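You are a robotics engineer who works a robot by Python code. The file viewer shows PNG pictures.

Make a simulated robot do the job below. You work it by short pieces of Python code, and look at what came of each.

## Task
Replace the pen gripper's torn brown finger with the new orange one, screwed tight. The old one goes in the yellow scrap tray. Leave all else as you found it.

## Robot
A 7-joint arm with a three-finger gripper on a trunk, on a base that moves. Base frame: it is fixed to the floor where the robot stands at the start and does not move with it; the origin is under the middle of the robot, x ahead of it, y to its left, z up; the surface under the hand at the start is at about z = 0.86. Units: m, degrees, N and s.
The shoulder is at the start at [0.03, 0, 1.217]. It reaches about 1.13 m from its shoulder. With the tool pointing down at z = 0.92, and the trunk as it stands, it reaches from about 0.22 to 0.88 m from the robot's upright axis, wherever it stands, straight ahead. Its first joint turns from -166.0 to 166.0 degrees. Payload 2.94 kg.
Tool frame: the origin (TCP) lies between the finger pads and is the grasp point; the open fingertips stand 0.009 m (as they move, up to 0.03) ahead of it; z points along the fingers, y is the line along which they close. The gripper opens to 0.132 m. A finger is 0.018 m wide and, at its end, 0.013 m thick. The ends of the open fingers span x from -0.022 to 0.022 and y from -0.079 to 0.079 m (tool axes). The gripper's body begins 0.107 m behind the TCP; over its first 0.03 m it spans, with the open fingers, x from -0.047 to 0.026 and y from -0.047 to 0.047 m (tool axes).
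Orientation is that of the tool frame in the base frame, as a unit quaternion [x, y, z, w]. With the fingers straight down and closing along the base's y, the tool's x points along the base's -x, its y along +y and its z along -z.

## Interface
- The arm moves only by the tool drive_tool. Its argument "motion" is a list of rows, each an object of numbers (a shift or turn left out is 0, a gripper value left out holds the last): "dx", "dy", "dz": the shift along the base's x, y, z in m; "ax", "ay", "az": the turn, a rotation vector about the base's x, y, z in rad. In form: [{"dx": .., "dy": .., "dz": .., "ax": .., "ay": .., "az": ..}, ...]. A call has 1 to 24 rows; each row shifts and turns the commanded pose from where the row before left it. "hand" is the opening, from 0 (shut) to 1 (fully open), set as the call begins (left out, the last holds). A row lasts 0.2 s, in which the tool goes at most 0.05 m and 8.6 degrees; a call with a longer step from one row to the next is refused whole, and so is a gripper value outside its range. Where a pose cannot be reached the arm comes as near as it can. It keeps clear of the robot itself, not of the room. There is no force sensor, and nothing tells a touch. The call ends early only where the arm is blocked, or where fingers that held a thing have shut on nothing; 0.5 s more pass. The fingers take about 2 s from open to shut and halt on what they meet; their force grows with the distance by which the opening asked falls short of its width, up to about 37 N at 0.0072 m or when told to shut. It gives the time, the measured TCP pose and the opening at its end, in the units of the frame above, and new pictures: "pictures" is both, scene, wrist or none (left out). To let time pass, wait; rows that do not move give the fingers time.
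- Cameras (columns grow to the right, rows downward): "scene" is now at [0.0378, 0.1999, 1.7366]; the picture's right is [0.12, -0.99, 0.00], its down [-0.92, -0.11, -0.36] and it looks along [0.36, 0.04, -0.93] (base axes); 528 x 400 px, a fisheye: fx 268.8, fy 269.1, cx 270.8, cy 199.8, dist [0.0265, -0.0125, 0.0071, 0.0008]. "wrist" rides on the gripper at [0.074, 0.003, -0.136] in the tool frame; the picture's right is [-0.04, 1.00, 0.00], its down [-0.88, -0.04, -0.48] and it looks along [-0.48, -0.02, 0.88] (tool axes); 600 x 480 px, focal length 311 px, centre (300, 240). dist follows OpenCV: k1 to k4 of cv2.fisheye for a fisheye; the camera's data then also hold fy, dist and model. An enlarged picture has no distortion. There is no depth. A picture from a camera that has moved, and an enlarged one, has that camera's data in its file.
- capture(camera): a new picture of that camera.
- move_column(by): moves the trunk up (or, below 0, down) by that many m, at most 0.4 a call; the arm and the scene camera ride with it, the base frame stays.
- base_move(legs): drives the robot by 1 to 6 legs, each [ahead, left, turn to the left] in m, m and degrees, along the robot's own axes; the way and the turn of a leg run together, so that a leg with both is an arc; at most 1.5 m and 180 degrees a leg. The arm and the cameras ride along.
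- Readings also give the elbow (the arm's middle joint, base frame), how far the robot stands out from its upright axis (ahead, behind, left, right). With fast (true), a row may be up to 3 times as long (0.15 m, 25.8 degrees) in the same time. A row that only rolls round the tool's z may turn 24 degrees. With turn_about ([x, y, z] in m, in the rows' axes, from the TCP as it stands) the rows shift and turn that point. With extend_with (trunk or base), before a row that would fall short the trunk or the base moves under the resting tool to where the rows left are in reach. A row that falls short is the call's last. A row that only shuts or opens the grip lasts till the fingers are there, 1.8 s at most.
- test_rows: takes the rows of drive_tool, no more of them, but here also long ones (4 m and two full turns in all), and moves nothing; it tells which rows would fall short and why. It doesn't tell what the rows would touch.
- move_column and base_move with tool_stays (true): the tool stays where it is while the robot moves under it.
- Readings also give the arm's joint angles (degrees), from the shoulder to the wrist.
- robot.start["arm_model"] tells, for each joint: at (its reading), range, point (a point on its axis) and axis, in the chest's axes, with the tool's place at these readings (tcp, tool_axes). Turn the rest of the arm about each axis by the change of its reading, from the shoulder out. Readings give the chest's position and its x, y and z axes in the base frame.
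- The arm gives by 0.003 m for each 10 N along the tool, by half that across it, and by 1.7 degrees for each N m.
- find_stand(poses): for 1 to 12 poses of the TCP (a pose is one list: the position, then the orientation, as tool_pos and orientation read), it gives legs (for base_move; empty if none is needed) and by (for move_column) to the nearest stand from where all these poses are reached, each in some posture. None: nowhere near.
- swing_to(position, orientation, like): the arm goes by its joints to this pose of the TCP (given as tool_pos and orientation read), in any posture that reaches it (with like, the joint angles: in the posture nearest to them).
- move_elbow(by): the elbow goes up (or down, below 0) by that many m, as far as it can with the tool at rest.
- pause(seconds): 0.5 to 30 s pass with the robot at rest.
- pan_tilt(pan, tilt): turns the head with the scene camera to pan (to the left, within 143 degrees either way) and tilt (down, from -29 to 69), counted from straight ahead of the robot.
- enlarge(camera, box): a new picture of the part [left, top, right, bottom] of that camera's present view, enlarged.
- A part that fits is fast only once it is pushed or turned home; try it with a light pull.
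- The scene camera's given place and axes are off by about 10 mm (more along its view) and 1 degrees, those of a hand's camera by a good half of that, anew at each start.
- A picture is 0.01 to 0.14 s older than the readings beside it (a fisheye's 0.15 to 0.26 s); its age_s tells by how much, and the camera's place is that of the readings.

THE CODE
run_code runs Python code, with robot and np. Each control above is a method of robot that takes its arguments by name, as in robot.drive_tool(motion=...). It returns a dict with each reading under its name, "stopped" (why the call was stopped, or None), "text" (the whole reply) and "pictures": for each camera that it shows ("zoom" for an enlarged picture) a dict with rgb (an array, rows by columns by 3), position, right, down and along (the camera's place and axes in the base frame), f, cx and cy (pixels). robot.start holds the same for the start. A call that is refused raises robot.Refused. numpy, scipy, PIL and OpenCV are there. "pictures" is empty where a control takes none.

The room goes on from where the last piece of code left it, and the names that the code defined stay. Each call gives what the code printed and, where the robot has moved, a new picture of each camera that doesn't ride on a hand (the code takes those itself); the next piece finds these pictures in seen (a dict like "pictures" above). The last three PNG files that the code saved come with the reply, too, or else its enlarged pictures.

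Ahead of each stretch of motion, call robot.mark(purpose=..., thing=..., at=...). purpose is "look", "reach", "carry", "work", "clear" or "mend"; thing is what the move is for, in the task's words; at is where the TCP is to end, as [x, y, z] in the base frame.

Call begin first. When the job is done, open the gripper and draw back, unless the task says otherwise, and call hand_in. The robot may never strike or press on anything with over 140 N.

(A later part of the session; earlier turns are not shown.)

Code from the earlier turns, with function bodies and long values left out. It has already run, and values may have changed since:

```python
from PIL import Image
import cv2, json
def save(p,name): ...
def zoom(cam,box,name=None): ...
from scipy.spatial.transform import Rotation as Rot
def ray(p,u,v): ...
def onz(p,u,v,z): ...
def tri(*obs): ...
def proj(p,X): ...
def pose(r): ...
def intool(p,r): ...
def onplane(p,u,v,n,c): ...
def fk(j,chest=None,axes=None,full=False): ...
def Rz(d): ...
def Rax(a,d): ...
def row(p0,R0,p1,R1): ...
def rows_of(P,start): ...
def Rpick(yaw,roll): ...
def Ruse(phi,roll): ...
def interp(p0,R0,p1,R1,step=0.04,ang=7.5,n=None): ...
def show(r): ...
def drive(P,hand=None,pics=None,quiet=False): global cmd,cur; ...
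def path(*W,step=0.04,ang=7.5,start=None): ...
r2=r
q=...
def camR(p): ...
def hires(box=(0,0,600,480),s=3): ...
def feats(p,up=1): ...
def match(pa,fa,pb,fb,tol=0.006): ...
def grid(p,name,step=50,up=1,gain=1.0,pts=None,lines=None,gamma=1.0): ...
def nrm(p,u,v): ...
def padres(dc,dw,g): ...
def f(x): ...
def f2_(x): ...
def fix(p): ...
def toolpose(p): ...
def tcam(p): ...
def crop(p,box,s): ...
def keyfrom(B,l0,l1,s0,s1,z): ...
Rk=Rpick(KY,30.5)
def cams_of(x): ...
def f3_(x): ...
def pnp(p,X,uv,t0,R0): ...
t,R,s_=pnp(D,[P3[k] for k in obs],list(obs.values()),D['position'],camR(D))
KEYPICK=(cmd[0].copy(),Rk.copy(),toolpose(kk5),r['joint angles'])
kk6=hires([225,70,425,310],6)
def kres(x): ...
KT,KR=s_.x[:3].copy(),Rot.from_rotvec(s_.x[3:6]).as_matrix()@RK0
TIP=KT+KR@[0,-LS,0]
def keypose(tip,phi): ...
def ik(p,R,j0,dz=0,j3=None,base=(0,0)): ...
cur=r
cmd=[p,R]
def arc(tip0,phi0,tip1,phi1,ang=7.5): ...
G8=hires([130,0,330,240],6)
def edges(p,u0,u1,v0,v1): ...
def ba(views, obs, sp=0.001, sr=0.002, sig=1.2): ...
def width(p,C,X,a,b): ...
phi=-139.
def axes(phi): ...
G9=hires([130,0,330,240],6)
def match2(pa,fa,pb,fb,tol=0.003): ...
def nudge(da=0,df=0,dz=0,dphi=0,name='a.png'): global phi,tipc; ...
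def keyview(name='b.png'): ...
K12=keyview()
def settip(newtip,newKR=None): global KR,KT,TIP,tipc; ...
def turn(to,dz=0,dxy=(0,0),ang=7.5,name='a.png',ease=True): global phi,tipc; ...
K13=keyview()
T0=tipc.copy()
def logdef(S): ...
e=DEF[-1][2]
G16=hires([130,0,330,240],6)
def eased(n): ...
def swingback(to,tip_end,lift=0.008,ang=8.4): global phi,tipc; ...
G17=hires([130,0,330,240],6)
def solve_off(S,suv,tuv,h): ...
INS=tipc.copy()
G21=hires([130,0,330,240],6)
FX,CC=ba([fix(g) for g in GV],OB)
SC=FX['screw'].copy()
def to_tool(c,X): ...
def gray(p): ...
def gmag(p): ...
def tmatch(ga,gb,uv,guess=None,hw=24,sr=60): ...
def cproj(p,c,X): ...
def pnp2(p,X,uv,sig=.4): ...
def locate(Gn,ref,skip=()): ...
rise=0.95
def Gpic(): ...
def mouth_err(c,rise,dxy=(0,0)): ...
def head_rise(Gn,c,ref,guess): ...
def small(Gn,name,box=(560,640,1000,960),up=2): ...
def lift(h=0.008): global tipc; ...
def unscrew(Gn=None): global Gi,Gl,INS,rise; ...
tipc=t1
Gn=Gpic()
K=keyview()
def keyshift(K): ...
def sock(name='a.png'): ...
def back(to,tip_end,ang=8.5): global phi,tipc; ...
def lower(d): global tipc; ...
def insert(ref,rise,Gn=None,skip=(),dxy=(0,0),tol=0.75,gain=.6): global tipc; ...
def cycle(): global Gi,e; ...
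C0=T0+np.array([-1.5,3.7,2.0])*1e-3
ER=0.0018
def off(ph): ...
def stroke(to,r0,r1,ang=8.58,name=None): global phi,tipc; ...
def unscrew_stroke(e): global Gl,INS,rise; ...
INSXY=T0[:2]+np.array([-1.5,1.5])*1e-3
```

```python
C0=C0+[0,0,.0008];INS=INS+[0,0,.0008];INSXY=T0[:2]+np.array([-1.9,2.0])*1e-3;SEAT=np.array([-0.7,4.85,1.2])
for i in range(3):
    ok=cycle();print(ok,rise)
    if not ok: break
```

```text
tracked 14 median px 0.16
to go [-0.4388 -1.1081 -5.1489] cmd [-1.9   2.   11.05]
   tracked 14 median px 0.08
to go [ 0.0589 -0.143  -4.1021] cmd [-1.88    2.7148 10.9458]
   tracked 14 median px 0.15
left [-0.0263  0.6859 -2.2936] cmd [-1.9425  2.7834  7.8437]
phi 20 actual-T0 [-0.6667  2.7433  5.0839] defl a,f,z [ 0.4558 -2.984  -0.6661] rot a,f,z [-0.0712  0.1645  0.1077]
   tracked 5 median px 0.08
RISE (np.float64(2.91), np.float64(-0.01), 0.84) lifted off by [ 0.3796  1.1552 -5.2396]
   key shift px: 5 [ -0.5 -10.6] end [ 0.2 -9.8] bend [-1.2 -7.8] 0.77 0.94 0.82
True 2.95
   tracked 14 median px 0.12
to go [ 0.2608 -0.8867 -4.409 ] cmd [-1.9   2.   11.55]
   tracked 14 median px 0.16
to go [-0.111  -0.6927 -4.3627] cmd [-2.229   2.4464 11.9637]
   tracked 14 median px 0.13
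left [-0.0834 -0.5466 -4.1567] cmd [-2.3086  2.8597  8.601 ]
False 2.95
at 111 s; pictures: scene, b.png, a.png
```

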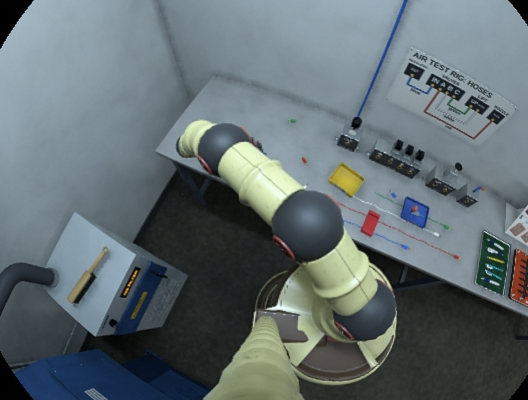

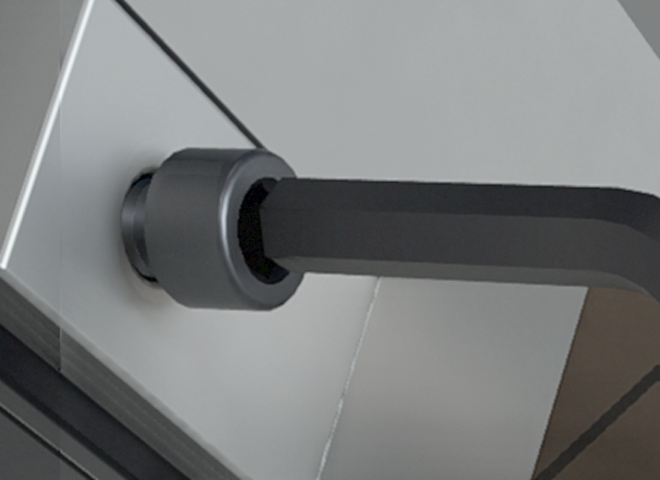

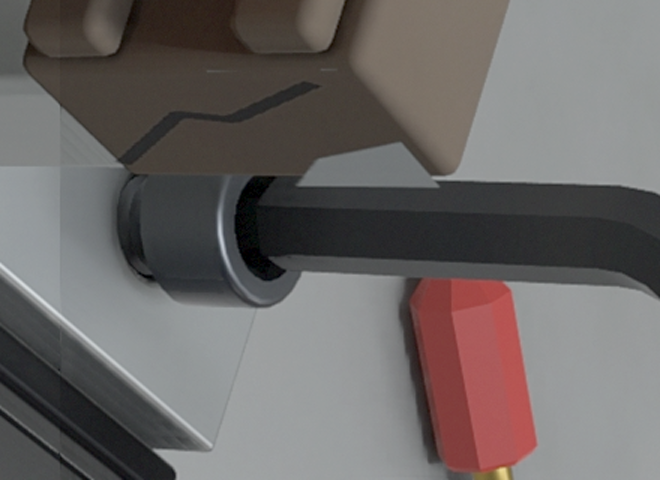

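```python
def tip_px(Gn,v_guess=799):
    g=np.log(gray(Gn)+8)
    # lower silhouette edge of the short leg
    prof=g[805:850,775:795].mean(1);d=np.diff(prof);pk=[i for i in range(1,len(d)-1) if d[i]>=d[i-1] and d[i]>d[i+1] and d[i]>.05];vb=805+pk[-1]+1
    vm=vb-29;prof=g[vm-9:vm+9,700:775].mean(0);d=abs(np.diff(prof));pk=[i for i in range(1,len(d)-1) if d[i]>=d[i-1] and d[i]>d[i+1] and d[i]>.025]
    return np.array([700+pk[-1]+1+16.5,vb-34.0])
for nm,g_ in(('G8',G8),('G9',G9),('G17',G17),('G21',G21),('Gl',Gl),('Gi',Gi)): print(nm,tip_px(g_))
TIPH=0.7
def tip_tool(Gn,uv=None):
    uv=tip_px(Gn) if uv is None else uv;up=KR[:,1];return onplane(tcam(Gn),*uv,up,TIP@up+TIPH*1e-3)
def tip_err(Gn,ref,rise,skip=(),dxy=(0,0),uv=None):
    c=locate(Gn,ref,skip);m=KR.T@(to_tool(c,SC+np.array([dxy[0],dxy[1],rise])*1e-3)-tip_tool(Gn,uv))*1e3;return np.array([m[0],-m[2],m[1]])
print(tip_err(Gi,5,rise),KR.T@(tip_tool(Gi)-TIP)*1e3,KR.T@(tip_tool(Gl)-TIP)*1e3)
```

```text
G8 [744.5 794. ]
G9 [742.5 794. ]
G17 [746.5 793. ]
G21 [744.5 793. ]
Gl [755.5 788. ]
Gi [762.5 788. ]
   tracked 14 median px 0.13
[-0.2379 -3.8138 -0.0067] [-0.5455  0.7    -2.0672] [-0.6864  0.7    -0.9788]
at 111 s; pictures: none, as the robot has not moved
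```

```python
def br(Gn,box=(670,730,810,860),up=5): 
    im=Gn['rgb'][box[1]:box[3],box[0]:box[2]].astype(float);im=np.clip(255*(im/110)**.55,0,255).astype(np.uint8);return cv2.resize(im,None,fx=up,fy=up,interpolation=cv2.INTER_CUBIC)
Image.fromarray(np.hstack([br(Gl),br(Gi)])).save('a.png')
for g_ in (Gl,Gi): print(gray(g_)[784:802,715:760].mean(0).round(0))
```

```text
[26. 25. 21. 12.  4.  2.  1.  1.  1.  1.  1.  1.  1.  1.  1.  1.  1.  1.
  3.  6.  9. 11. 11. 12. 12. 13. 13. 13. 13. 13. 14. 14. 14. 14. 14. 14.
 14. 15. 15. 15. 15. 15. 15. 15. 15.]
[25. 16.  7.  2.  1.  1.  1.  1.  1.  1.  1.  1.  2.  2.  2.  2.  3.  3.
  4.  4.  4.  4.  4.  5.  5.  5.  5.  5.  5.  5.  5.  5.  6.  6.  6.  6.
  7.  7.  7.  7.  7.  7.  7.  7.  7.]
at 111 s; pictures: a.png
```

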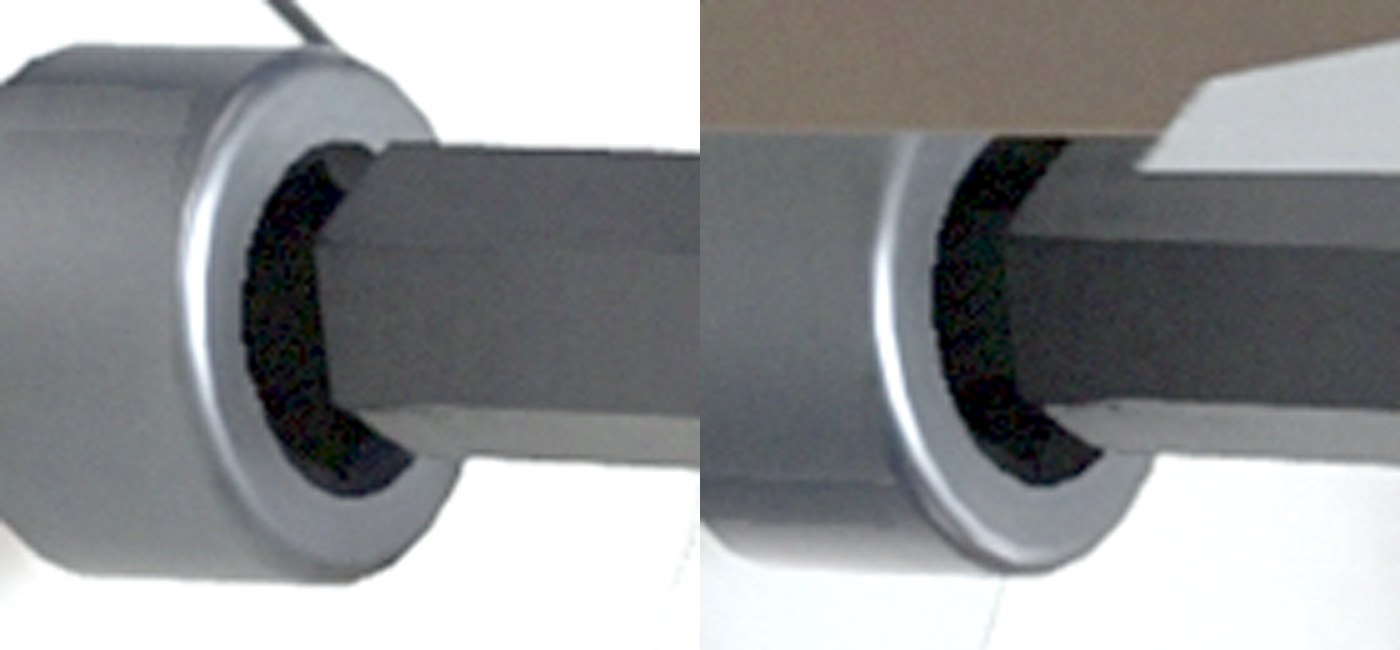

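```python
def tip_px(Gn):
    g=np.log(gray(Gn)+8)
    prof=g[800:850,785:800].mean(1);d=np.diff(prof);pk=[i for i in range(1,len(d)-1) if d[i]>=d[i-1] and d[i]>d[i+1] and d[i]>.05];vb=800+pk[-1]+.5
    vm=int(vb-29);prof=g[vm-8:vm+8,718:750].mean(0);d=abs(np.diff(prof));pk=[i for i in range(1,len(d)-1) if d[i]>=d[i-1] and d[i]>d[i+1] and d[i]>.06]
    return np.array([718+pk[-1]+1+16.5,vb-34.0])
for nm,g_ in(('G8',G8),('G9',G9),('G17',G17),('G21',G21),('Gl',Gl)): print(nm,tip_px(g_))
TUV=tip_px(Gl)
def insert(ref,rise,Gn=None,skip=(),dxy=(0,0),tol=0.7,gain=.65,name='a.png'):
    global tipc
    for it in range(4):
        e=tip_err(Gn or Gpic(),ref,rise,skip,dxy,TUV);Gn=None;print('to go',e,'cmd',(tipc-T0)*1e3);assert abs(e[:2]).max()<5 and -10<e[2]<1.0
        a_,f_=axes(phi);t1=tipc+(a_*e[0]+f_*e[1])*1e-3*gain
        if np.hypot(e[0],e[1])<tol: break
        tipc=t1+[0,0,(e[2]+1.3)*1e-3*.8];drive([keypose(tipc,phi)]*2,quiet=True)
    else: raise RuntimeError('not centred')
    t2=t1+[0,0,(e[2]-2.8)*1e-3]
    tipc=t2;drive([keypose(t1+(t2-t1)*k,phi) for k in(.2,.55,1)],quiet=True)
    Gi=Gpic();e=tip_err(Gi,ref,rise,skip,dxy,TUV);print('in',e,'cmd',(tipc-T0)*1e3);small(Gi,name,up=1.5);return e,Gi
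robot.mark(purpose='mend',thing='hex key (re-seat in the screw)',at=keypose(tipc,phi)[0].tolist())
a_,f_=axes(phi);t1=tipc+[0,0,.0042];tipc=t1-f_*.0008;drive([keypose(t,phi) for t in(t1,tipc,tipc)],quiet=True)
e,Gi=insert(5,rise)
```

```text
G8 [744.5 793.5]
G9 [742.5 793.5]
G17 [744.5 792.5]
G21 [744.5 793.5]
Gl [750.5 788.5]
   tracked 14 median px 0.1
to go [-0.2618 -0.7051 -0.402 ] cmd [-2.5822  3.6115 12.801 ]
   tracked 14 median px 0.12
to go [ 0.1252  0.3134 -1.6107] cmd [-2.579   4.1004 13.5194]
   tracked 14 median px 0.22
in [ 0.0547 -0.2205  3.0158] cmd [-2.5859  3.8811  9.1087]
at 113 s; pictures: scene, a.png
```

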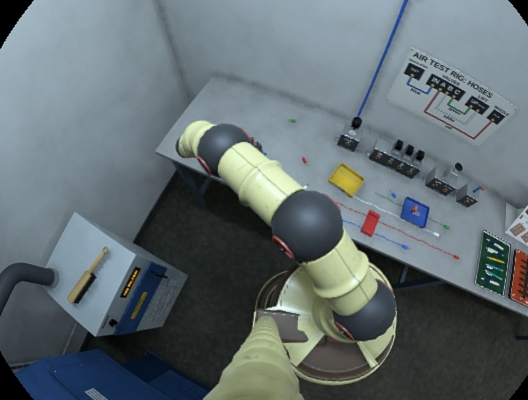

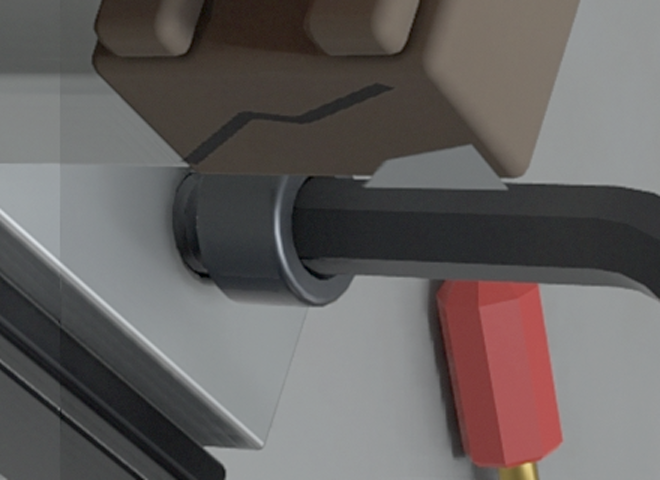

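```python
ER=0.0008;C0[:2]=T0[:2]+np.array([-2.2,4.5])*1e-3
def unscrew_stroke(e):
    global rise,INS,Gl,TUV
    C0[2]=tipc[2]-(np.clip(4.1-e[2],0,1.3)+rise)*1e-3;C0[:2]+=.4*(tipc-C0-off(phi))[:2]
    INS=C0+off(-160)+[0,0,rise*1e-3]
    robot.mark(purpose='work',thing='screw of the brown finger (unscrew)',at=keypose(tipc,20)[0].tolist())
    stroke(20,rise,rise+.5);robot.mark(purpose='work',thing='hex key (re-seat in the screw)',at=keypose(INS,-160)[0].tolist())
    lift(.008);Gl=Gpic();small(Gl,'b.png',up=1.5);c=locate(Gl,4);h=head_rise(Gl,c,4,rise+.5);u=tip_px(Gl)
    if np.linalg.norm(u-TUV)<6: TUV=u
    print('RISE',h,'tip',u,'lifted off by',tip_err(Gl,4,rise+.5,uv=TUV),cur['trunk travel left (down, up)'],cur['chest position'])
    keyshift(hires([225,70,425,310],6))
    ok=h[0] is not None and abs(h[0]-rise-.5)<.2 and abs(h[1])<.2 and h[2]>.5
    if ok: rise+=.5
    return ok
def cycle():
    global Gi,e
    back(-160,INS+[0,0,.009]);lower(2.0)
    e,Gi=insert(5,rise)
    if e[2]<1.5: return False
    return unscrew_stroke(e)
ok=unscrew_stroke(e);print(ok,rise)
if ok: print(cycle(),rise)
```

```text
phi 20 actual-T0 [-0.7872  3.7337  5.5505] defl a,f,z [ 1.2952 -2.1434 -2.974 ] rot a,f,z [-0.0314  0.0808 -0.0796]
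   tracked 5 median px 0.09
   tracked 5 median px 0.09
RISE (np.float64(3.41), np.float64(-0.01), 0.78) tip [744.5 790.5] lifted off by [ 0.5843  0.5135 -3.7803] [-0.45, 0.09] [0.0094, 0.003, 1.3868]
   key shift px: 5 [  0.5 -12.6] end [-0.3 -7.8] bend [ 1.8 -8.8] 0.84 0.95 0.82
True 3.45
   tracked 14 median px 0.14
to go [ 0.8042 -0.7327 -1.8719] cmd [-2.1902  3.8014 15.0245]
   tracked 14 median px 0.13
to go [ 0.3508 -0.2647 -2.0552] cmd [-2.8443  4.0701 14.567 ]
   tracked 14 median px 0.17
in [0.1727 0.4647 2.4224] cmd [-3.1174  4.1538  9.7118]
phi 20 actual-T0 [-1.9948  2.8216  6.8563] defl a,f,z [ 0.1488 -2.8469 -2.0555] rot a,f,z [-0.1331  0.7196 -0.0484]
   tracked 5 median px 0.08
   tracked 5 median px 0.08
RISE (np.float64(3.9), np.float64(-0.09), 0.85) tip [747.5 805.5] lifted off by [ 2.0102  0.1258 -3.9207] [-0.45, 0.09] [0.0087, 0.0039, 1.384]
   key shift px: 5 [  0.3 -14. ] end [ 0.8 -8.1] bend [  0.1 -10. ] 0.8 0.95 0.75
True 3.95
at 133 s; pictures: scene, a.png, b.png
```

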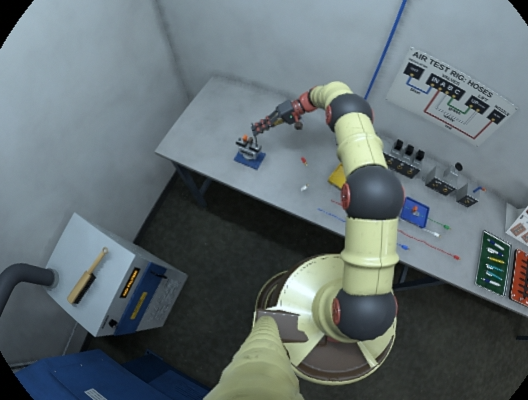

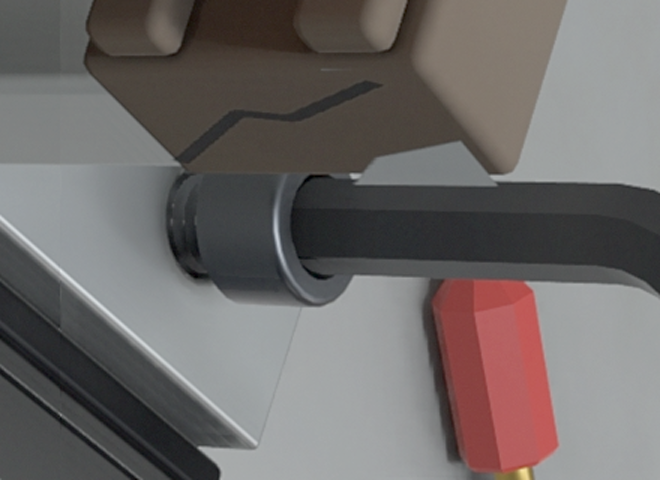

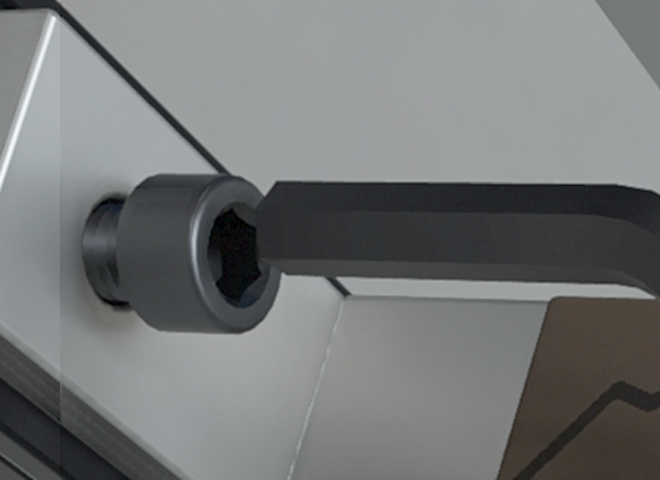

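```python
K=keyview('b.png');sc=zoom('scene',[238,112,282,156]);grid(sc,'a.png',up=2,gamma=.7)
def side(K,box,up=4): return cv2.resize(np.clip(255*(K['rgb'][box[1]:box[3],box[0]:box[2]]/150.)**.55,0,255).astype(np.uint8),None,fx=up,fy=up,interpolation=cv2.INTER_CUBIC)
Image.fromarray(np.vstack([np.hstack([side(k,b) for b in((130,320,230,420),(440,830,540,930),(465,1220,565,1320))]) for k in(kk6,K)])).save('c.png')
```

```text
at 133 s; pictures: b.png, a.png, c.png
```

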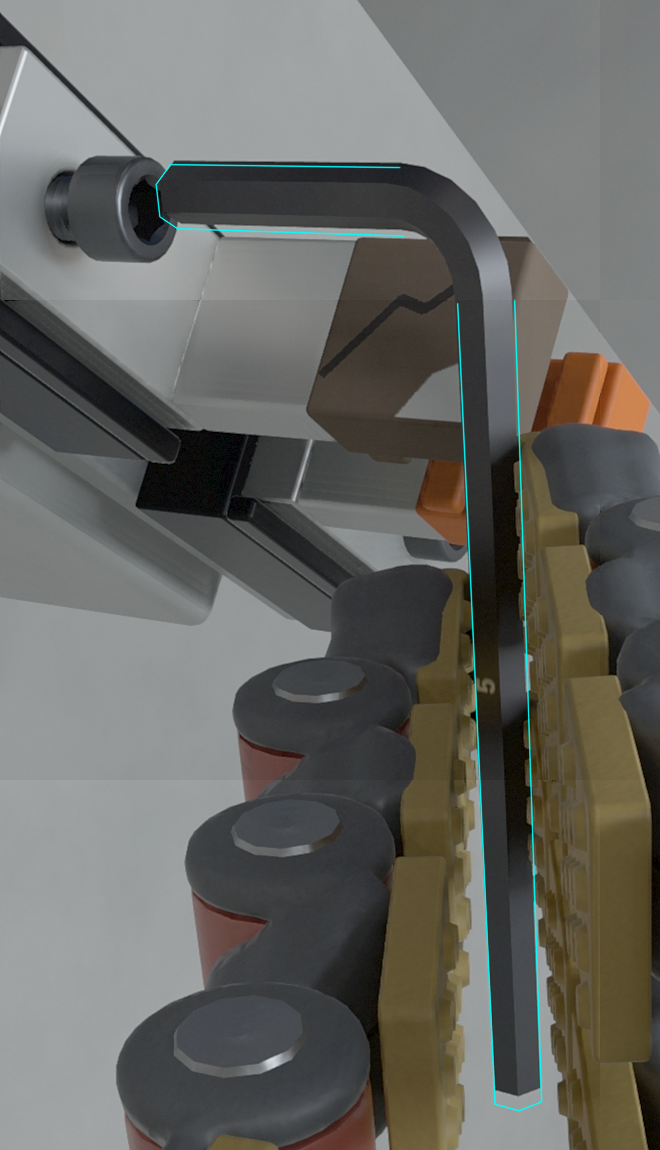

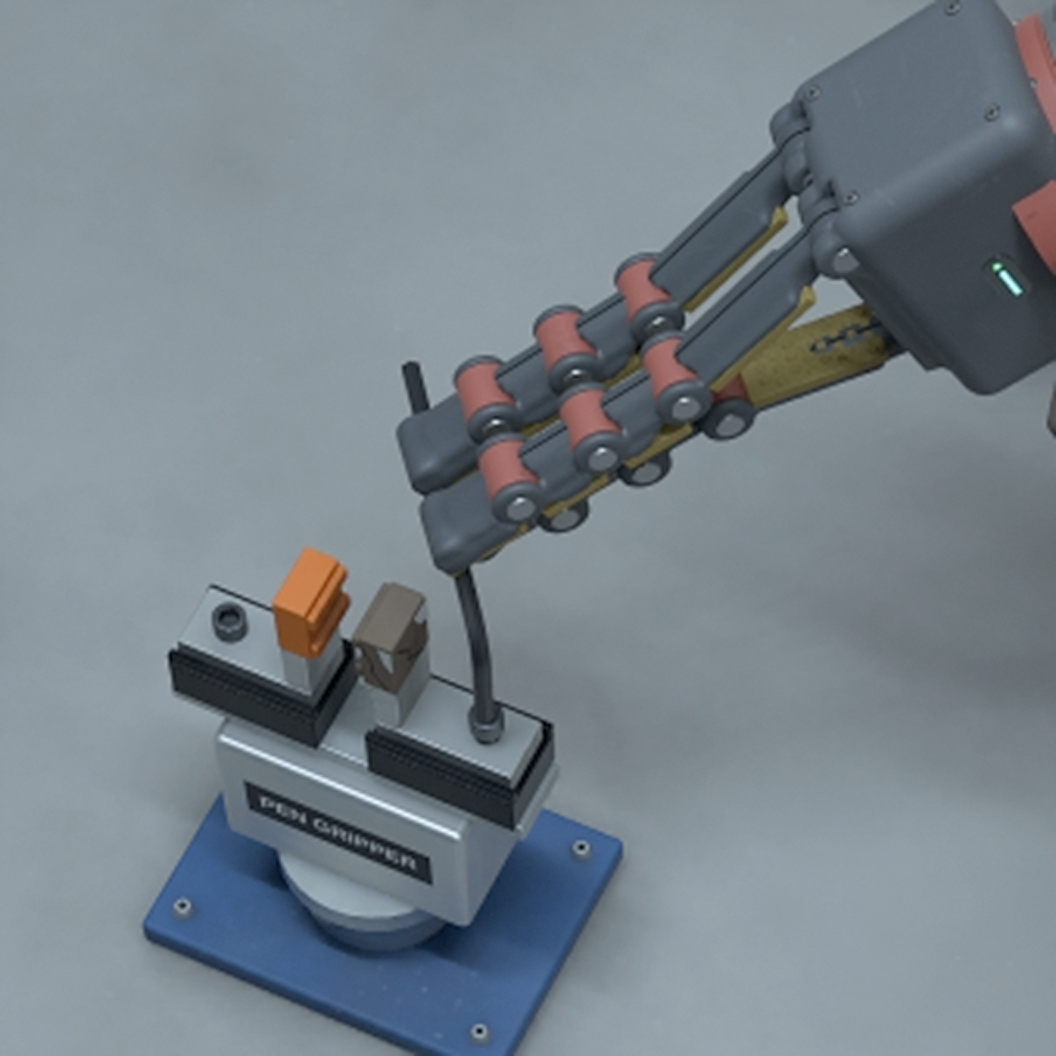

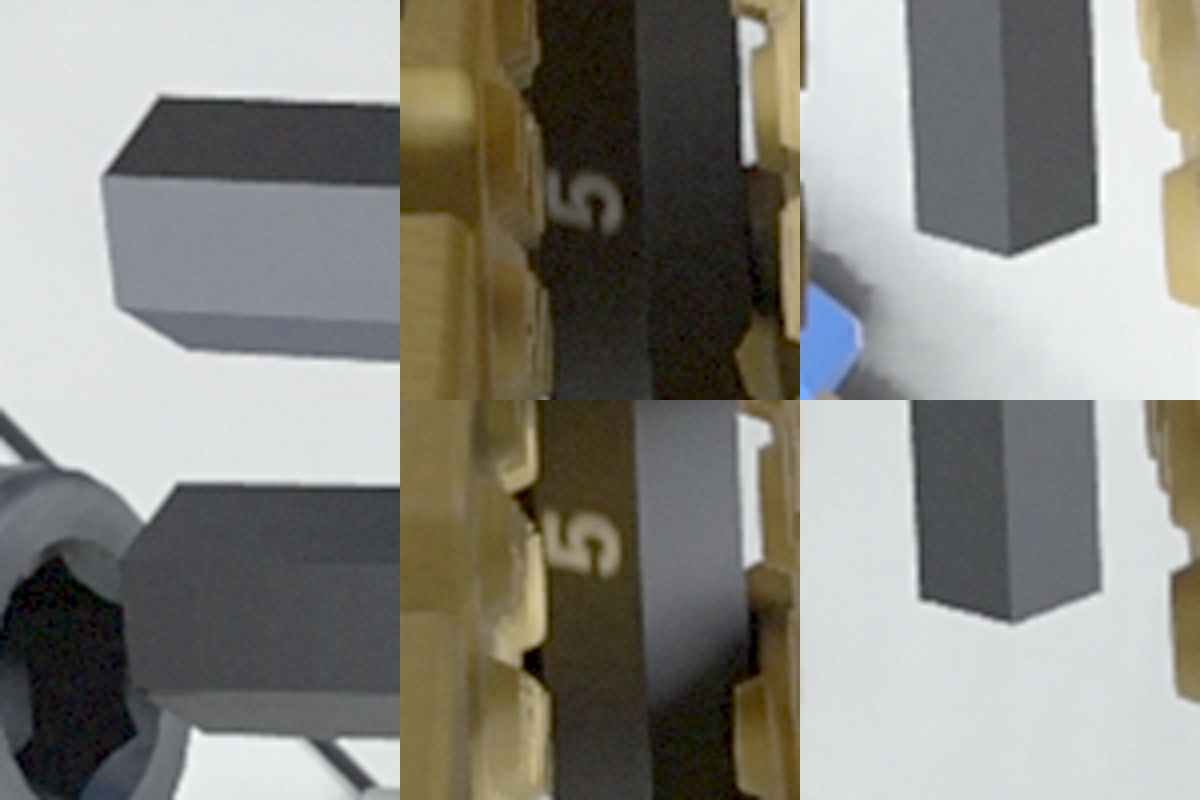

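```python
def tip_px(Gn):
    g=np.log(gray(Gn)+8)
    prof=g[808:834,785:800].mean(1);d=np.diff(prof);vb=808+d.argmax()+.5
    vm=int(vb-29);prof=g[vm-8:vm+8,718:750].mean(0);d=abs(np.diff(prof));pk=[i for i in range(1,len(d)-1) if d[i]>=d[i-1] and d[i]>d[i+1] and d[i]>.06]
    return np.array([718+pk[-1]+1+16.5,vb-34.0])
TUV=tip_px(Gl);print(TUV);TIPH=0.3
BIAS=0.0012
def stroke(to,r0,r1,ang=8.58,name=None):
    global tipc,phi
    d0=tipc-(C0+off(phi)+[0,0,r0*1e-3]);n=int(np.ceil(abs(to-phi)/ang))+2;P=[keypose(tipc-d0*[0,0,.6],phi)]
    for k in eased(n):
        ph=phi+(to-phi)*k;b=max(0,1-abs(ph-phi)/30);bz=.4*max(0,1-abs(ph-phi)/8);m=min(1,abs(ph-phi)/25,abs(to-ph)/25)
        t=C0+off(ph)+m*BIAS*axes(ph)[1]+[0,0,(r0+(r1-r0)*k)*1e-3]+d0*[b,b,bz];P.append(keypose(t,ph))
    tipc,phi=t,to;drive(P,quiet=True);S=sock(name);logdef(S);return S
C0[:2]+=np.array([.8,.3])*1e-3
print(cycle(),rise)
```

```text
[747.5 789.5]
   tracked 14 median px 0.1
to go [-0.2662 -0.2548 -1.1699] cmd [-2.5611  3.9423 15.4118]
   tracked 14 median px 0.1
in [ 0.5102 -0.1903 -0.4802] cmd [-2.4551  4.1572 11.4418]
False 3.95
at 140 s; pictures: scene, a.png
```

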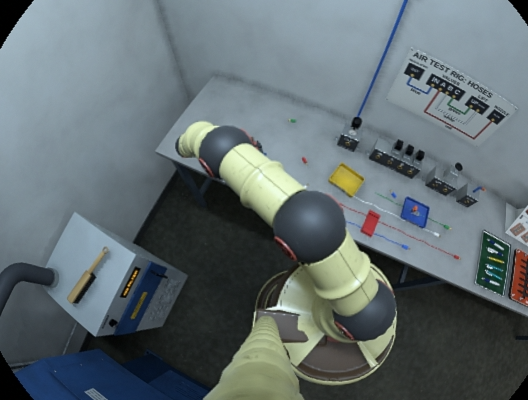

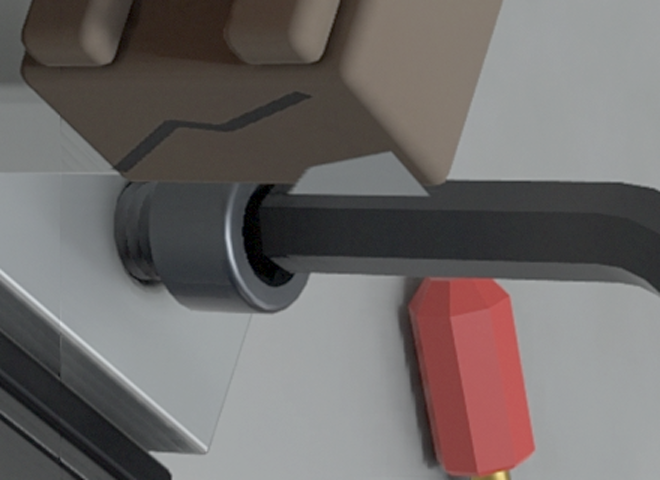

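```python
TIPH=-0.1
def slide_in(da,df,ref,rise,up=2.6,down=2.4,skip=(),dxy=(0,0)):
    global tipc
    a_,f_=axes(phi);t1=tipc+[0,0,up*1e-3];t2=t1+(a_*da+f_*df)*1e-3;tipc=t2-[0,0,down*1e-3]
    drive([keypose(t,phi) for t in(t1,t2,t2,(t2+tipc)/2,tipc)],quiet=True)
    Gi=Gpic();e=tip_err(Gi,ref,rise,skip,dxy,TUV);print('in',e,'cmd',(tipc-T0)*1e3);small(Gi,'a.png',up=1.5);return e,Gi
robot.mark(purpose='mend',thing='hex key (re-seat in the screw)',at=keypose(tipc,phi)[0].tolist())
e,Gi=slide_in(.3,-1.1,5,rise,up=3.4,down=3.0)
if e[2]>1.5: print(unscrew_stroke(e),rise)
```

```text
tracked 14 median px 0.18
in [0.1062 0.7314 1.1106] cmd [-3.1132  5.0882 11.8418]
at 141 s; pictures: scene, a.png
```

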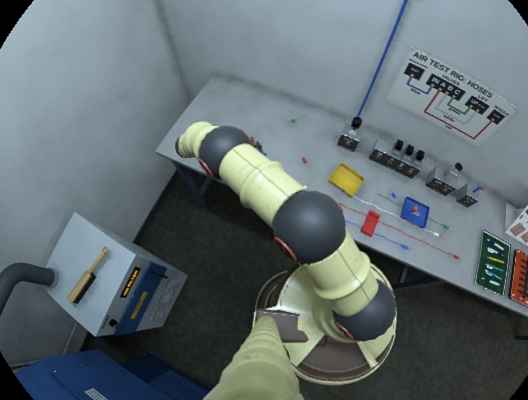

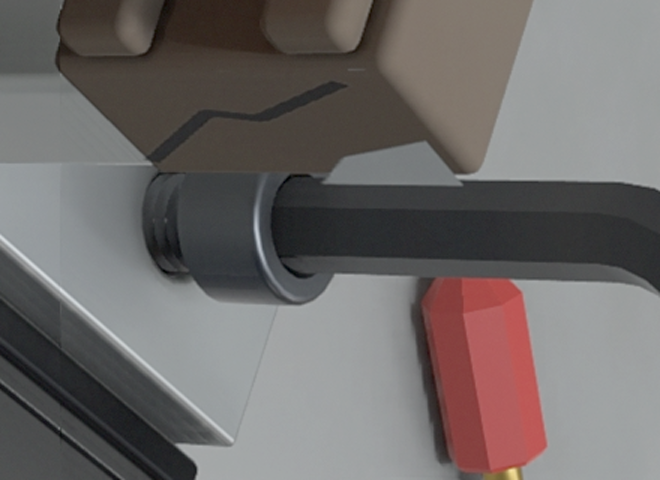

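```python
def push(da,df,dz,ref,rise,dphi=0,skip=(),dxy=(0,0)):
    global tipc,phi
    a_,f_=axes(phi);tipc=tipc+(a_*da+f_*df+np.array([0,0,dz]))*1e-3;phi+=dphi;drive([keypose(tipc,phi)]*2,quiet=True)
    Gi=Gpic();e=tip_err(Gi,ref,rise,skip,dxy,TUV);print('in',e,'cmd',(tipc-T0)*1e3);small(Gi,'a.png',up=1.5);return e,Gi
e,Gi=push(0,.7,-.9,5,rise)
if e[2]>1.5: print(unscrew_stroke(e),rise)
```

```text
tracked 14 median px 0.15
in [0.119  0.5683 2.3075] cmd [-2.8738  4.4305 10.9418]
phi 20 actual-T0 [-2.2093  2.4212  6.4993] defl a,f,z [-0.6516 -3.3809 -3.6425] rot a,f,z [-0.0846  0.4983  0.2773]
   tracked 5 median px 0.08
   tracked 5 median px 0.08
RISE (np.float64(4.11), np.float64(-0.14), 0.86) tip [741.5 788.5] lifted off by [ 0.8364 -0.9228 -2.9289] [-0.45, 0.09] [0.01, 0.0032, 1.3855]
   key shift px: 5 [  0.4 -15.8] end [  0.2 -11.5] bend [  0.6 -10.7] 0.81 0.94 0.81
False 3.95
at 148 s; pictures: scene, a.png, b.png
```

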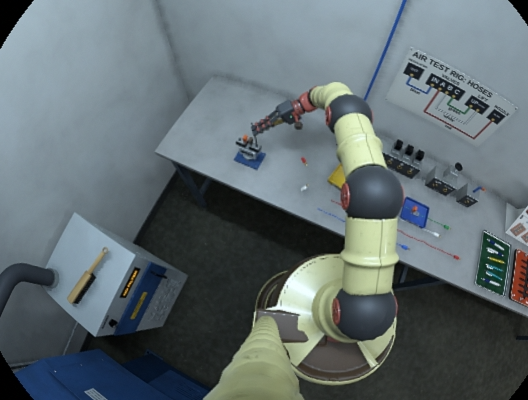

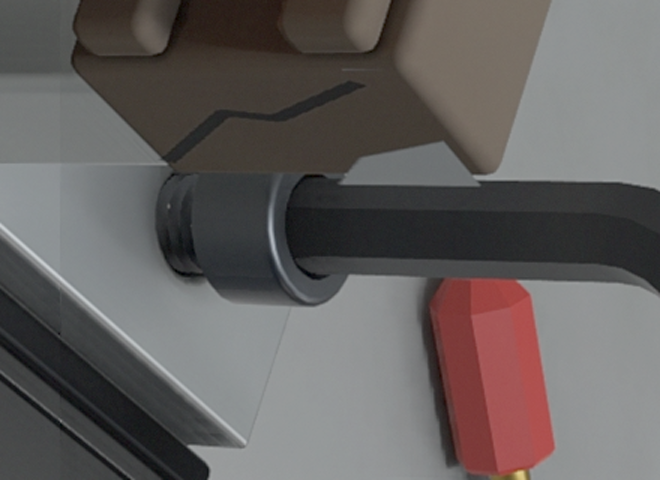

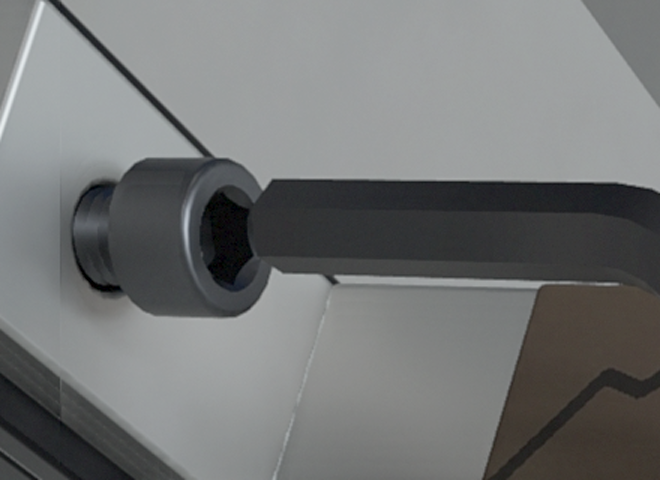

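```python
S=zoom('wrist',[214,111,269,155]);grid(S,'a.png',gamma=.45,up=2)
c=locate(Gl,4,skip=('foot fo','foot bo'))
for k in('foot fo','foot bo','jaw fo','jaw bo'):
    u,s=tmatch(gmag(G16),gmag(Gl),cproj(G16,CC[4],FX[k]),cproj(Gl,c,FX[k]));print(k,u-cproj(Gl,c,FX[k]),s)
def campic(p,c): 
    q=dict(p);q['position']=c[0];q['right'],q['down'],q['along']=c[1].T;return q
def circ(C,r,n=36): return [np.array(C)+r*np.array([np.cos(t),np.sin(t),0]) for t in np.linspace(0,2*np.pi,n+1)]
grid(campic(S,c),'b.png',gamma=.45,up=2,lines=[circ(SC+[0,0,.004],.00325),circ(SC+[0,0,-.002],.00495),circ(SC+[0,0,-.006],.0033)])
sc2=zoom('scene',[238,112,282,156]);Image.fromarray(np.hstack([cv2.resize(s_['rgb'][310:410,195:295],None,fx=6,fy=6,interpolation=cv2.INTER_CUBIC) for s_ in(sc,sc2)])).save('c.png')
```

```text
tracked 3 median px 0.1
foot fo [ 1.9213 -0.7568] 0.8833152651786804
foot bo [ 0.5069 -0.2612] 0.8954651355743408
jaw fo [-0.117  -0.0302] 0.9761236906051636
jaw bo [ 0.2143 -0.0663] 0.8908615112304688
at 148 s; pictures: a.png, b.png, c.png
```

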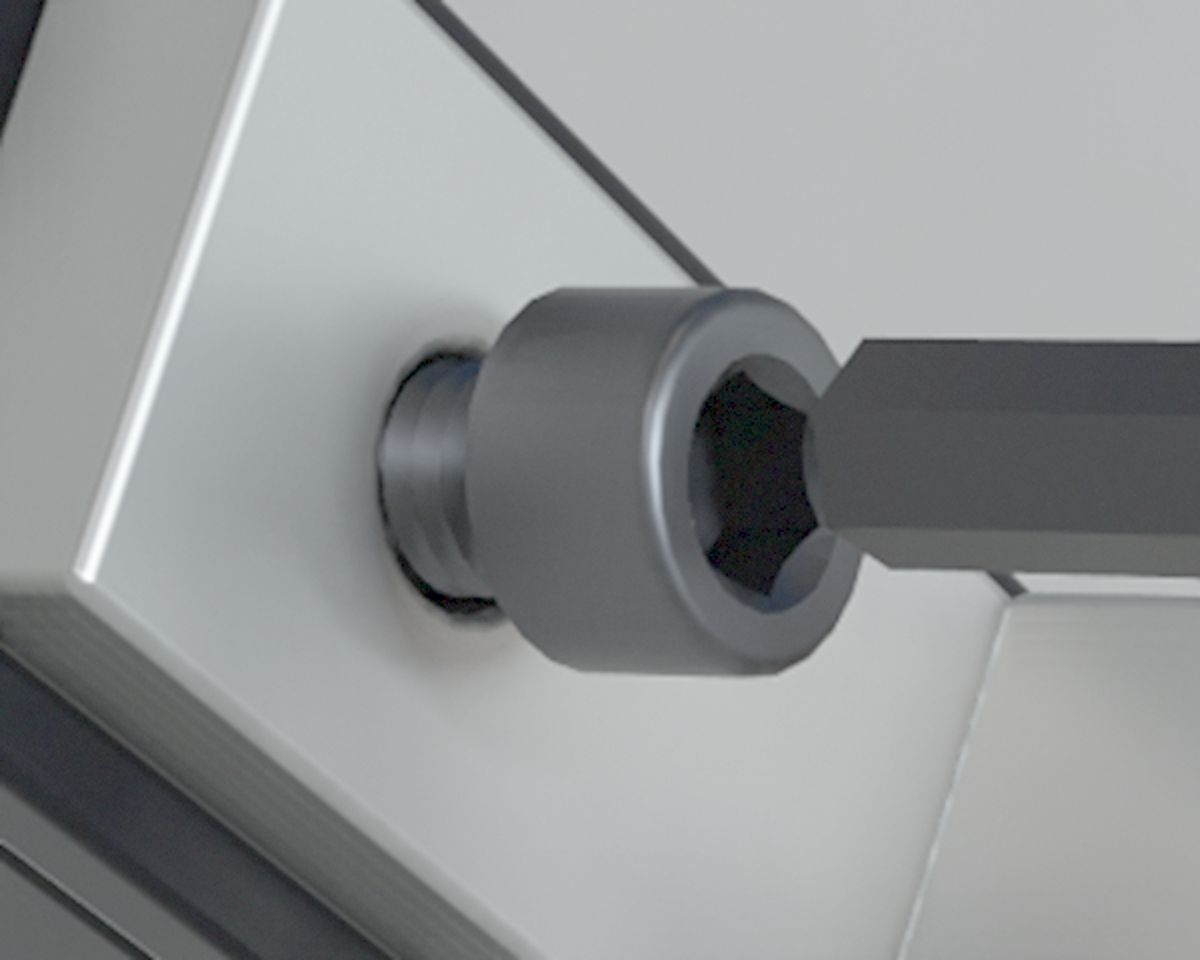

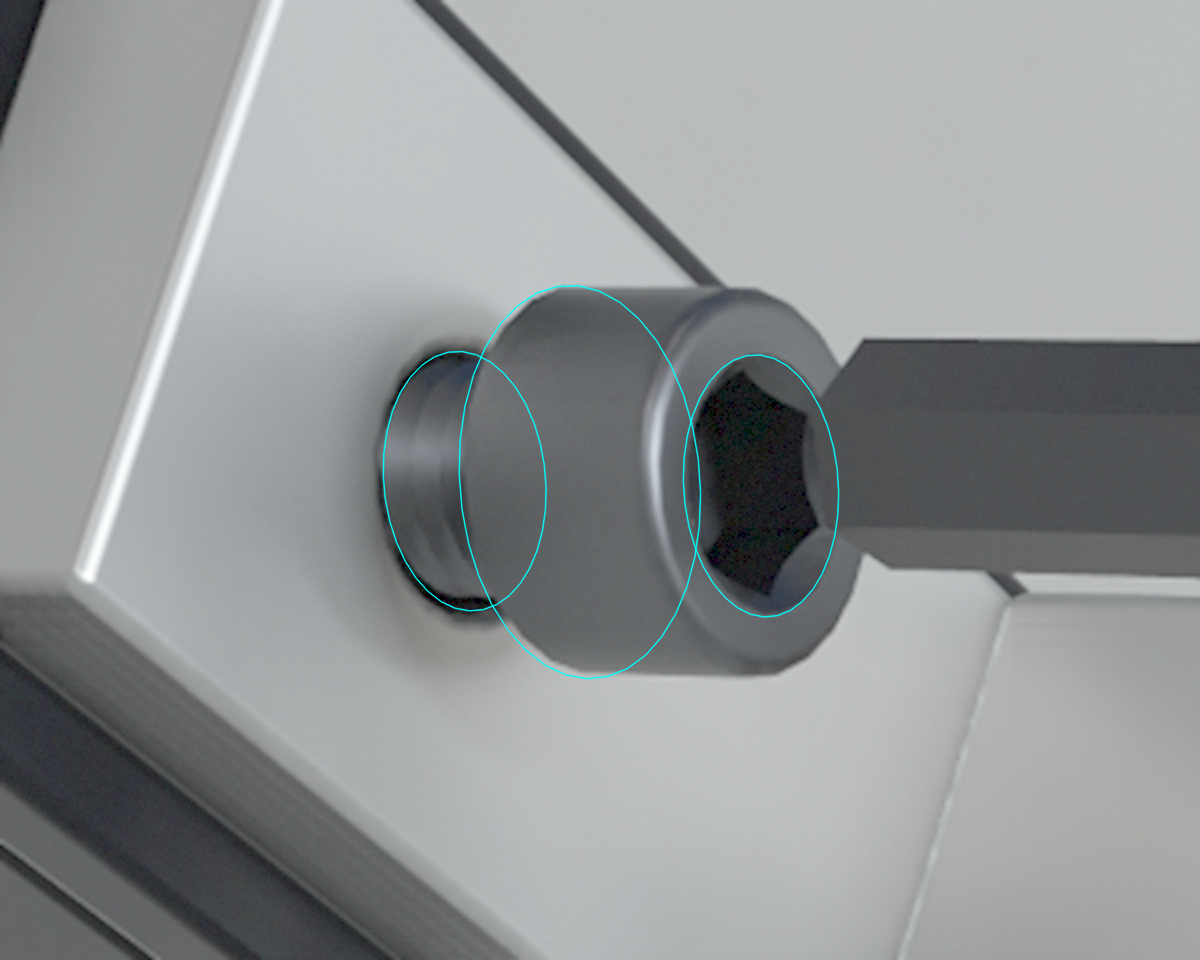

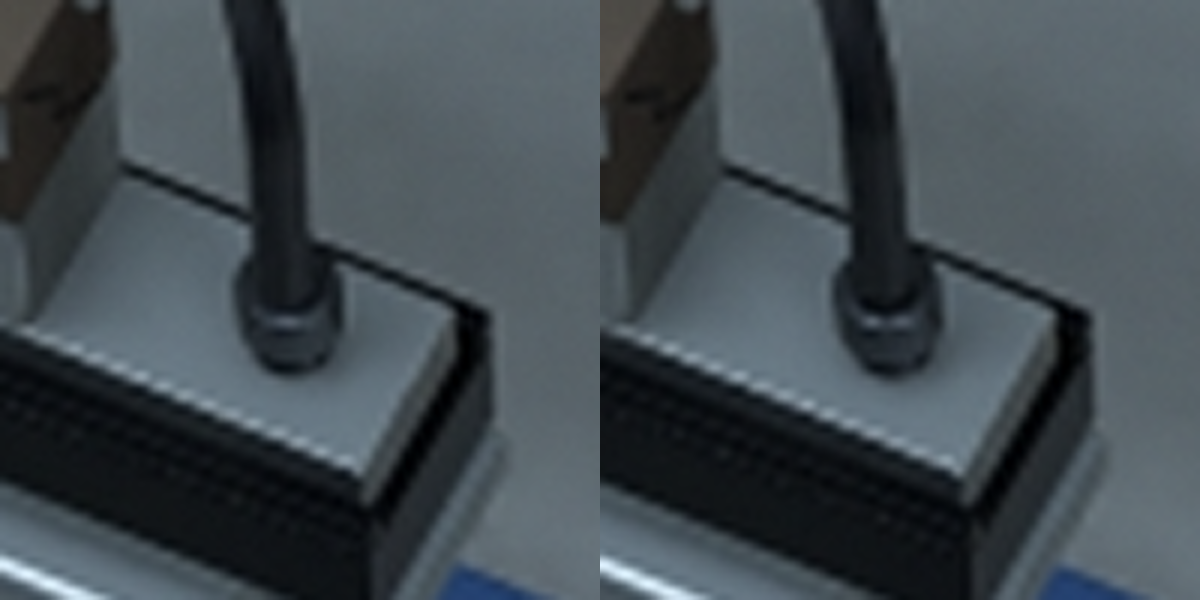

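```python
hov=KEYPICK[2][0]+np.array([0.015,0.03,0.12]);j,e_=ik(hov,Rk,np.array([3,15,55,95,-40,45,50.]),0.17);print(j,e_,ik(KEYPICK[2][0],Rk,j,0.17))
robot.mark(purpose='carry',thing='hex key back to its rest',at=KEYPICK[2][0].tolist())
p0,R0=cmd
drive(path((p0+[0,-.005,.035],R0,.02),(p0+[-.04,-.12,.08],Rz(-15)@R0,.04)))
def swing(p,R,j):
    global cur,cmd
    r=robot.swing_to(position=np.array(p).tolist(),orientation=Rot.from_matrix(R).as_quat().tolist(),like=np.array(j).tolist());show(r);cur=r;cmd=[np.array(p,float),R]
    if r['stopped']: raise RuntimeError(r['text'])
swing(hov,Rk,j)
drive(path((KEYPICK[2][0]-Rk[:,2]*.004+[0,0,.04],Rk,.035),(KEYPICK[2][0]-Rk[:,2]*.004+[0,0,.012],Rk,.012)))
kk7=hires([225,70,425,310],6);grid(kk7,'a.png',gamma=.7);keyshift(kk7)
```

```text
[  2.0578  14.3845  58.7952  89.0883 -47.698   40.051   63.7278] 0.0008555960710554795 (array([  6.1073,  27.3945,  66.8067,  75.9972, -59.269 ,  34.5437,
        73.2969]), np.float64(0.0009733473580909795))
t 150.1 pos [0.6409, 0.1917, 1.1185] gap 0.0051 J [3.8, 37.7, 41.9, 64.9, -116.3, -73.2, 127.4] stop None
   err mm [-0.2021 -1.6749 -1.1344] deg [-0.036   0.1787  0.4814]
Traceback (most recent call last):
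  File "code59", line 10, in <module>
    swing(hov,Rk,j)
    ~~~~~^^^^^^^^^^
  File "code59", line 8, in swing
    r=robot.swing_to(position=np.array(p).tolist(),orientation=Rot.from_matrix(R).as_quat().tolist(),like=np.array(j).tolist());show(r);cur=r;cmd=[np.array(p,float),R]
Refused: it found no way there; nothing moved
at 150 s; pictures: scene
```

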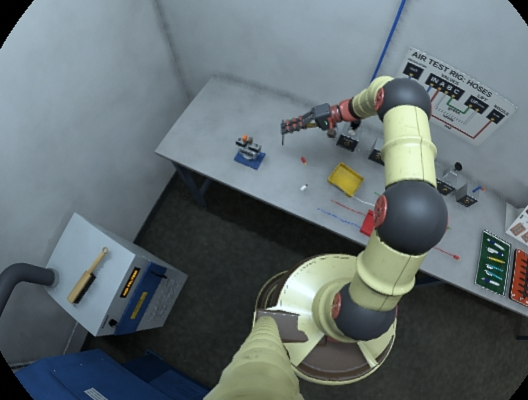

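```python
def jline(j0,j1,dz=0.17):
    ch=np.array(r2['chest position'])+[0,0,dz];P=np.array([fk(np.array(j0)+(np.array(j1)-j0)*k,ch,r2['chest axes'])[0] for k in np.linspace(0,1,21)])
    d=P[-1]-P[0];t=np.clip((P-P[0])@d/(d@d),0,1);return np.linalg.norm(P-P[0]-t[:,None]*d,axis=1).max().round(3),(min(P[0,2],P[-1,2])-P[:,2].min()).round(3),P[:,2].min().round(3)
j0=np.array(cur['joint angles']);print(jline(j0,j))
for p_,R_ in[([.45,-.12,1.1],Rk),([.5,-.05,1.1],Rpick(-23,10)),([.55,0,1.1],Rpick(-23,0)),([.5,-.08,1.08],Rk)]:
    j1,e_=ik(np.array(p_),R_,j,.17);print(p_,j1.round(0),jline(j0,j1))
for p_,R_ in[([.6,.05,1.11],Rpick(-10,-35)),([.62,0.03,1.11],Ruse(-45,30)),([.60,0.0,1.1],Ruse(-45,50))]:
    jm,e_=ik(np.array(p_),R_,j0,.17);print(p_,jm.round(0),e_,jline(jm,j))
```

```text
(np.float64(0.159), np.float64(0.021), np.float64(0.997))
[0.45, -0.12, 1.1] [ -1.   9.  52.  92. -39.  47.  56.] (np.float64(0.174), np.float64(0.028), np.float64(1.072))
[0.5, -0.05, 1.1] [  1.   7.  50.  91. -16.  36.  36.] (np.float64(0.192), np.float64(0.005), np.float64(1.095))
[0.55, 0, 1.1] [-0.  8. 53. 83. -0. 35. 23.] (np.float64(0.211), np.float64(0.003), np.float64(1.097))
[0.5, -0.08, 1.08] [ -5.  17.  50.  83. -36.  51.  56.] (np.float64(0.184), np.float64(0.024), np.float64(1.056))
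[0.6, 0.05, 1.11] [  10.   20.   45.   83. -128.  -46.  138.] 0.0011824400612973616 (np.float64(0.113), np.float64(0.004), np.float64(1.014))
[0.62, 0.03, 1.11] [ 17.  15.  60.  88. -73. -53. 110.] 0.002788985518779064 (np.float64(0.082), np.float64(0.03), np.float64(0.988))
[0.6, 0.0, 1.1] [ 15.  10.  54.  91. -92. -34. 129.] 0.0023819827731756623 (np.float64(0.069), np.float64(0.008), np.float64(1.01))
at 150 s; pictures: none, as the robot has not moved
```

```python
P=path(([.60,0.02,1.11],Ruse(-40,50)),ang=8.4);print(robot.test_rows(motion=rows_of(P,cmd))['text'])
drive(P)
for p_ in(hov,hov+[.03,.02,.04],hov+[.07,.04,.06]):
    try:
        swing(p_,Rk,ik(p_,Rk,j,.17)[0]);break
    except robot.Refused as ex: print(p_,ex)
else: raise RuntimeError('no swing')
P=path((KEYPICK[2][0]-Rk[:,2]*.004+[0,0,.04],Rk,.035),(KEYPICK[2][0]-Rk[:,2]*.004+[0,0,.012],Rk,.012));t=robot.test_rows(motion=rows_of(P,cmd))['text'];print(t)
assert 'every row' in t
drive(P+P[-1:])
kk7=hires([225,70,425,310],6);q=dict(kk7);q['rgb']=q['rgb'][:960];grid(q,'a.png',gamma=.7);keyshift(kk7)
```

```text
every row is in reach
t 152.8 pos [0.6008, 0.018, 1.1069] gap 0.0051 J [14.1, 11.0, 51.3, 93.0, -97.1, -35.7, 130.5] stop None
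   err mm [ 0.8 -2.  -3.1] deg [-0.0117  0.3185  0.5574]
[ 0.4225 -0.143   1.018 ] it found no way there; nothing moved
[ 0.4525 -0.123   1.058 ] it found no way there; nothing moved
[ 0.4925 -0.103   1.078 ] it found no way there; nothing moved
Traceback (most recent call last):
  File "code61", line 8, in <module>
    else: raise RuntimeError('no swing')
          ^^^^^^^^^^^^^^^^^^^^^^^^^^^^^^
RuntimeError: no swing
at 153 s; pictures: scene
```

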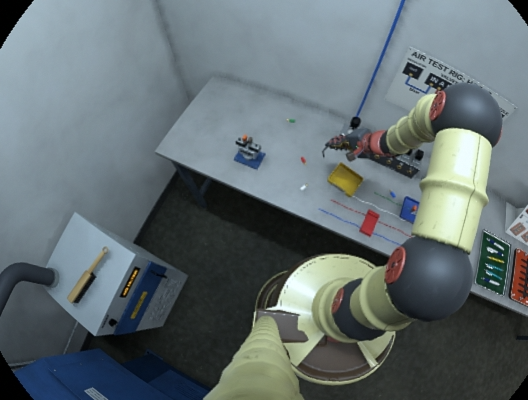

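```python
print(cur['text'])
print(robot.test_rows(motion=rows_of([(hov,Rk),(KEYPICK[2][0],Rk)],cmd))['text'])
print(robot.find_stand(poses=[list(map(float,np.r_[hov,Rot.from_matrix(Rk).as_quat()]))])['text'])
j0=np.array(cur['joint angles']);ch=np.array(cur['chest position']);print(j,jline(j0,j))
def jpath(j0,j1,p1,R1,n):
    F=[fk(j0+(j1-j0)*k,ch,r2['chest axes']) for k in np.linspace(0,1,n+1)];d0,d1=cmd[0]-F[0][0],p1-F[-1][0]
    o=lambda M: Rot.from_matrix(M).as_matrix()
    w0_,w1_=Rot.from_matrix(cmd[1]@F[0][1].T).as_rotvec(),Rot.from_matrix(R1@F[-1][1].T).as_rotvec()
    P=[(p+d0*(1-k)+d1*k,Rot.from_rotvec(w0_*(1-k)+w1_*k).as_matrix()@o(R)) for (p,R),k in zip(F,np.linspace(0,1,n+1))][1:]
    P[-1]=(np.array(p1),R1);return P
P=jpath(j0,j,hov,Rk,14);print([(round(np.linalg.norm([r_['dx'],r_['dy'],r_['dz']]),3),round(np.degrees(np.linalg.norm([r_['ax'],r_['ay'],r_['az']])),1)) for r_ in rows_of(P,cmd)])
print(robot.test_rows(motion=rows_of(P+[(KEYPICK[2][0],Rk),([.5,0,1.1],Rpick(0,0)),([.64,.33,1.05],Rpick(72,0))],cmd))['text'])
```

```text
time: 152.8
tool_pos: [0.6008, 0.018, 1.1069]
orientation: [0.318, 0.885, 0.321, 0.113]
finger_gap: 0.0051
joint angles: [14.1, 11.0, 51.3, 93.0, -97.1, -35.7, 130.5]
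elbow: [0.283, -0.0637, 1.6751]
joints allow a turn about the tool's z of: [50.0, -330.0]
trunk travel left (down, up): [-0.45, 0.09]
robot x, y, heading: [0.0004, 0.001, -0.1]
stands out: [0.636, 0.297, 0.28, 0.27]
chest position: [0.0061, 0.0006, 1.385]
chest axes: [[1.0, 0.0, -0.0046], [0.0, 1.0, -0.0003], [0.0046, 0.0003, 1.0]]
head pan, tilt: [6.9, 68.4]
would fall short: row 1, 2 (row 1: joint 7 at its end (1 is at the shoulder); short by 0.142 m and 39.0 degrees; another posture of the arm reaches the last pose; with extend_with the robot looks for a place from which the rows are in reach)
legs: []
by: 0.0
[  2.0578  14.3845  58.7952  89.0883 -47.698   40.051   63.7278] (np.float64(0.077), np.float64(0.006), np.float64(1.012))
[(np.float64(0.021), np.float64(5.6)), (np.float64(0.02), np.float64(5.5)), (np.float64(0.02), np.float64(5.5)), (np.float64(0.02), np.float64(5.5)), (np.float64(0.02), np.float64(5.5)), (np.float64(0.02), np.float64(5.6)), (np.float64(0.021), np.float64(5.7)), (np.float64(0.022), np.float64(5.7)), (np.float64(0.023), np.float64(5.9)), (np.float64(0.024), np.float64(6.0)), (np.float64(0.025), np.float64(6.1)), (np.float64(0.026), np.float64(6.3)), (np.float64(0.027), np.float64(6.5)), (np.float64(0.027), np.float64(6.6))]
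every row is in reach
at 153 s; pictures: scene
```

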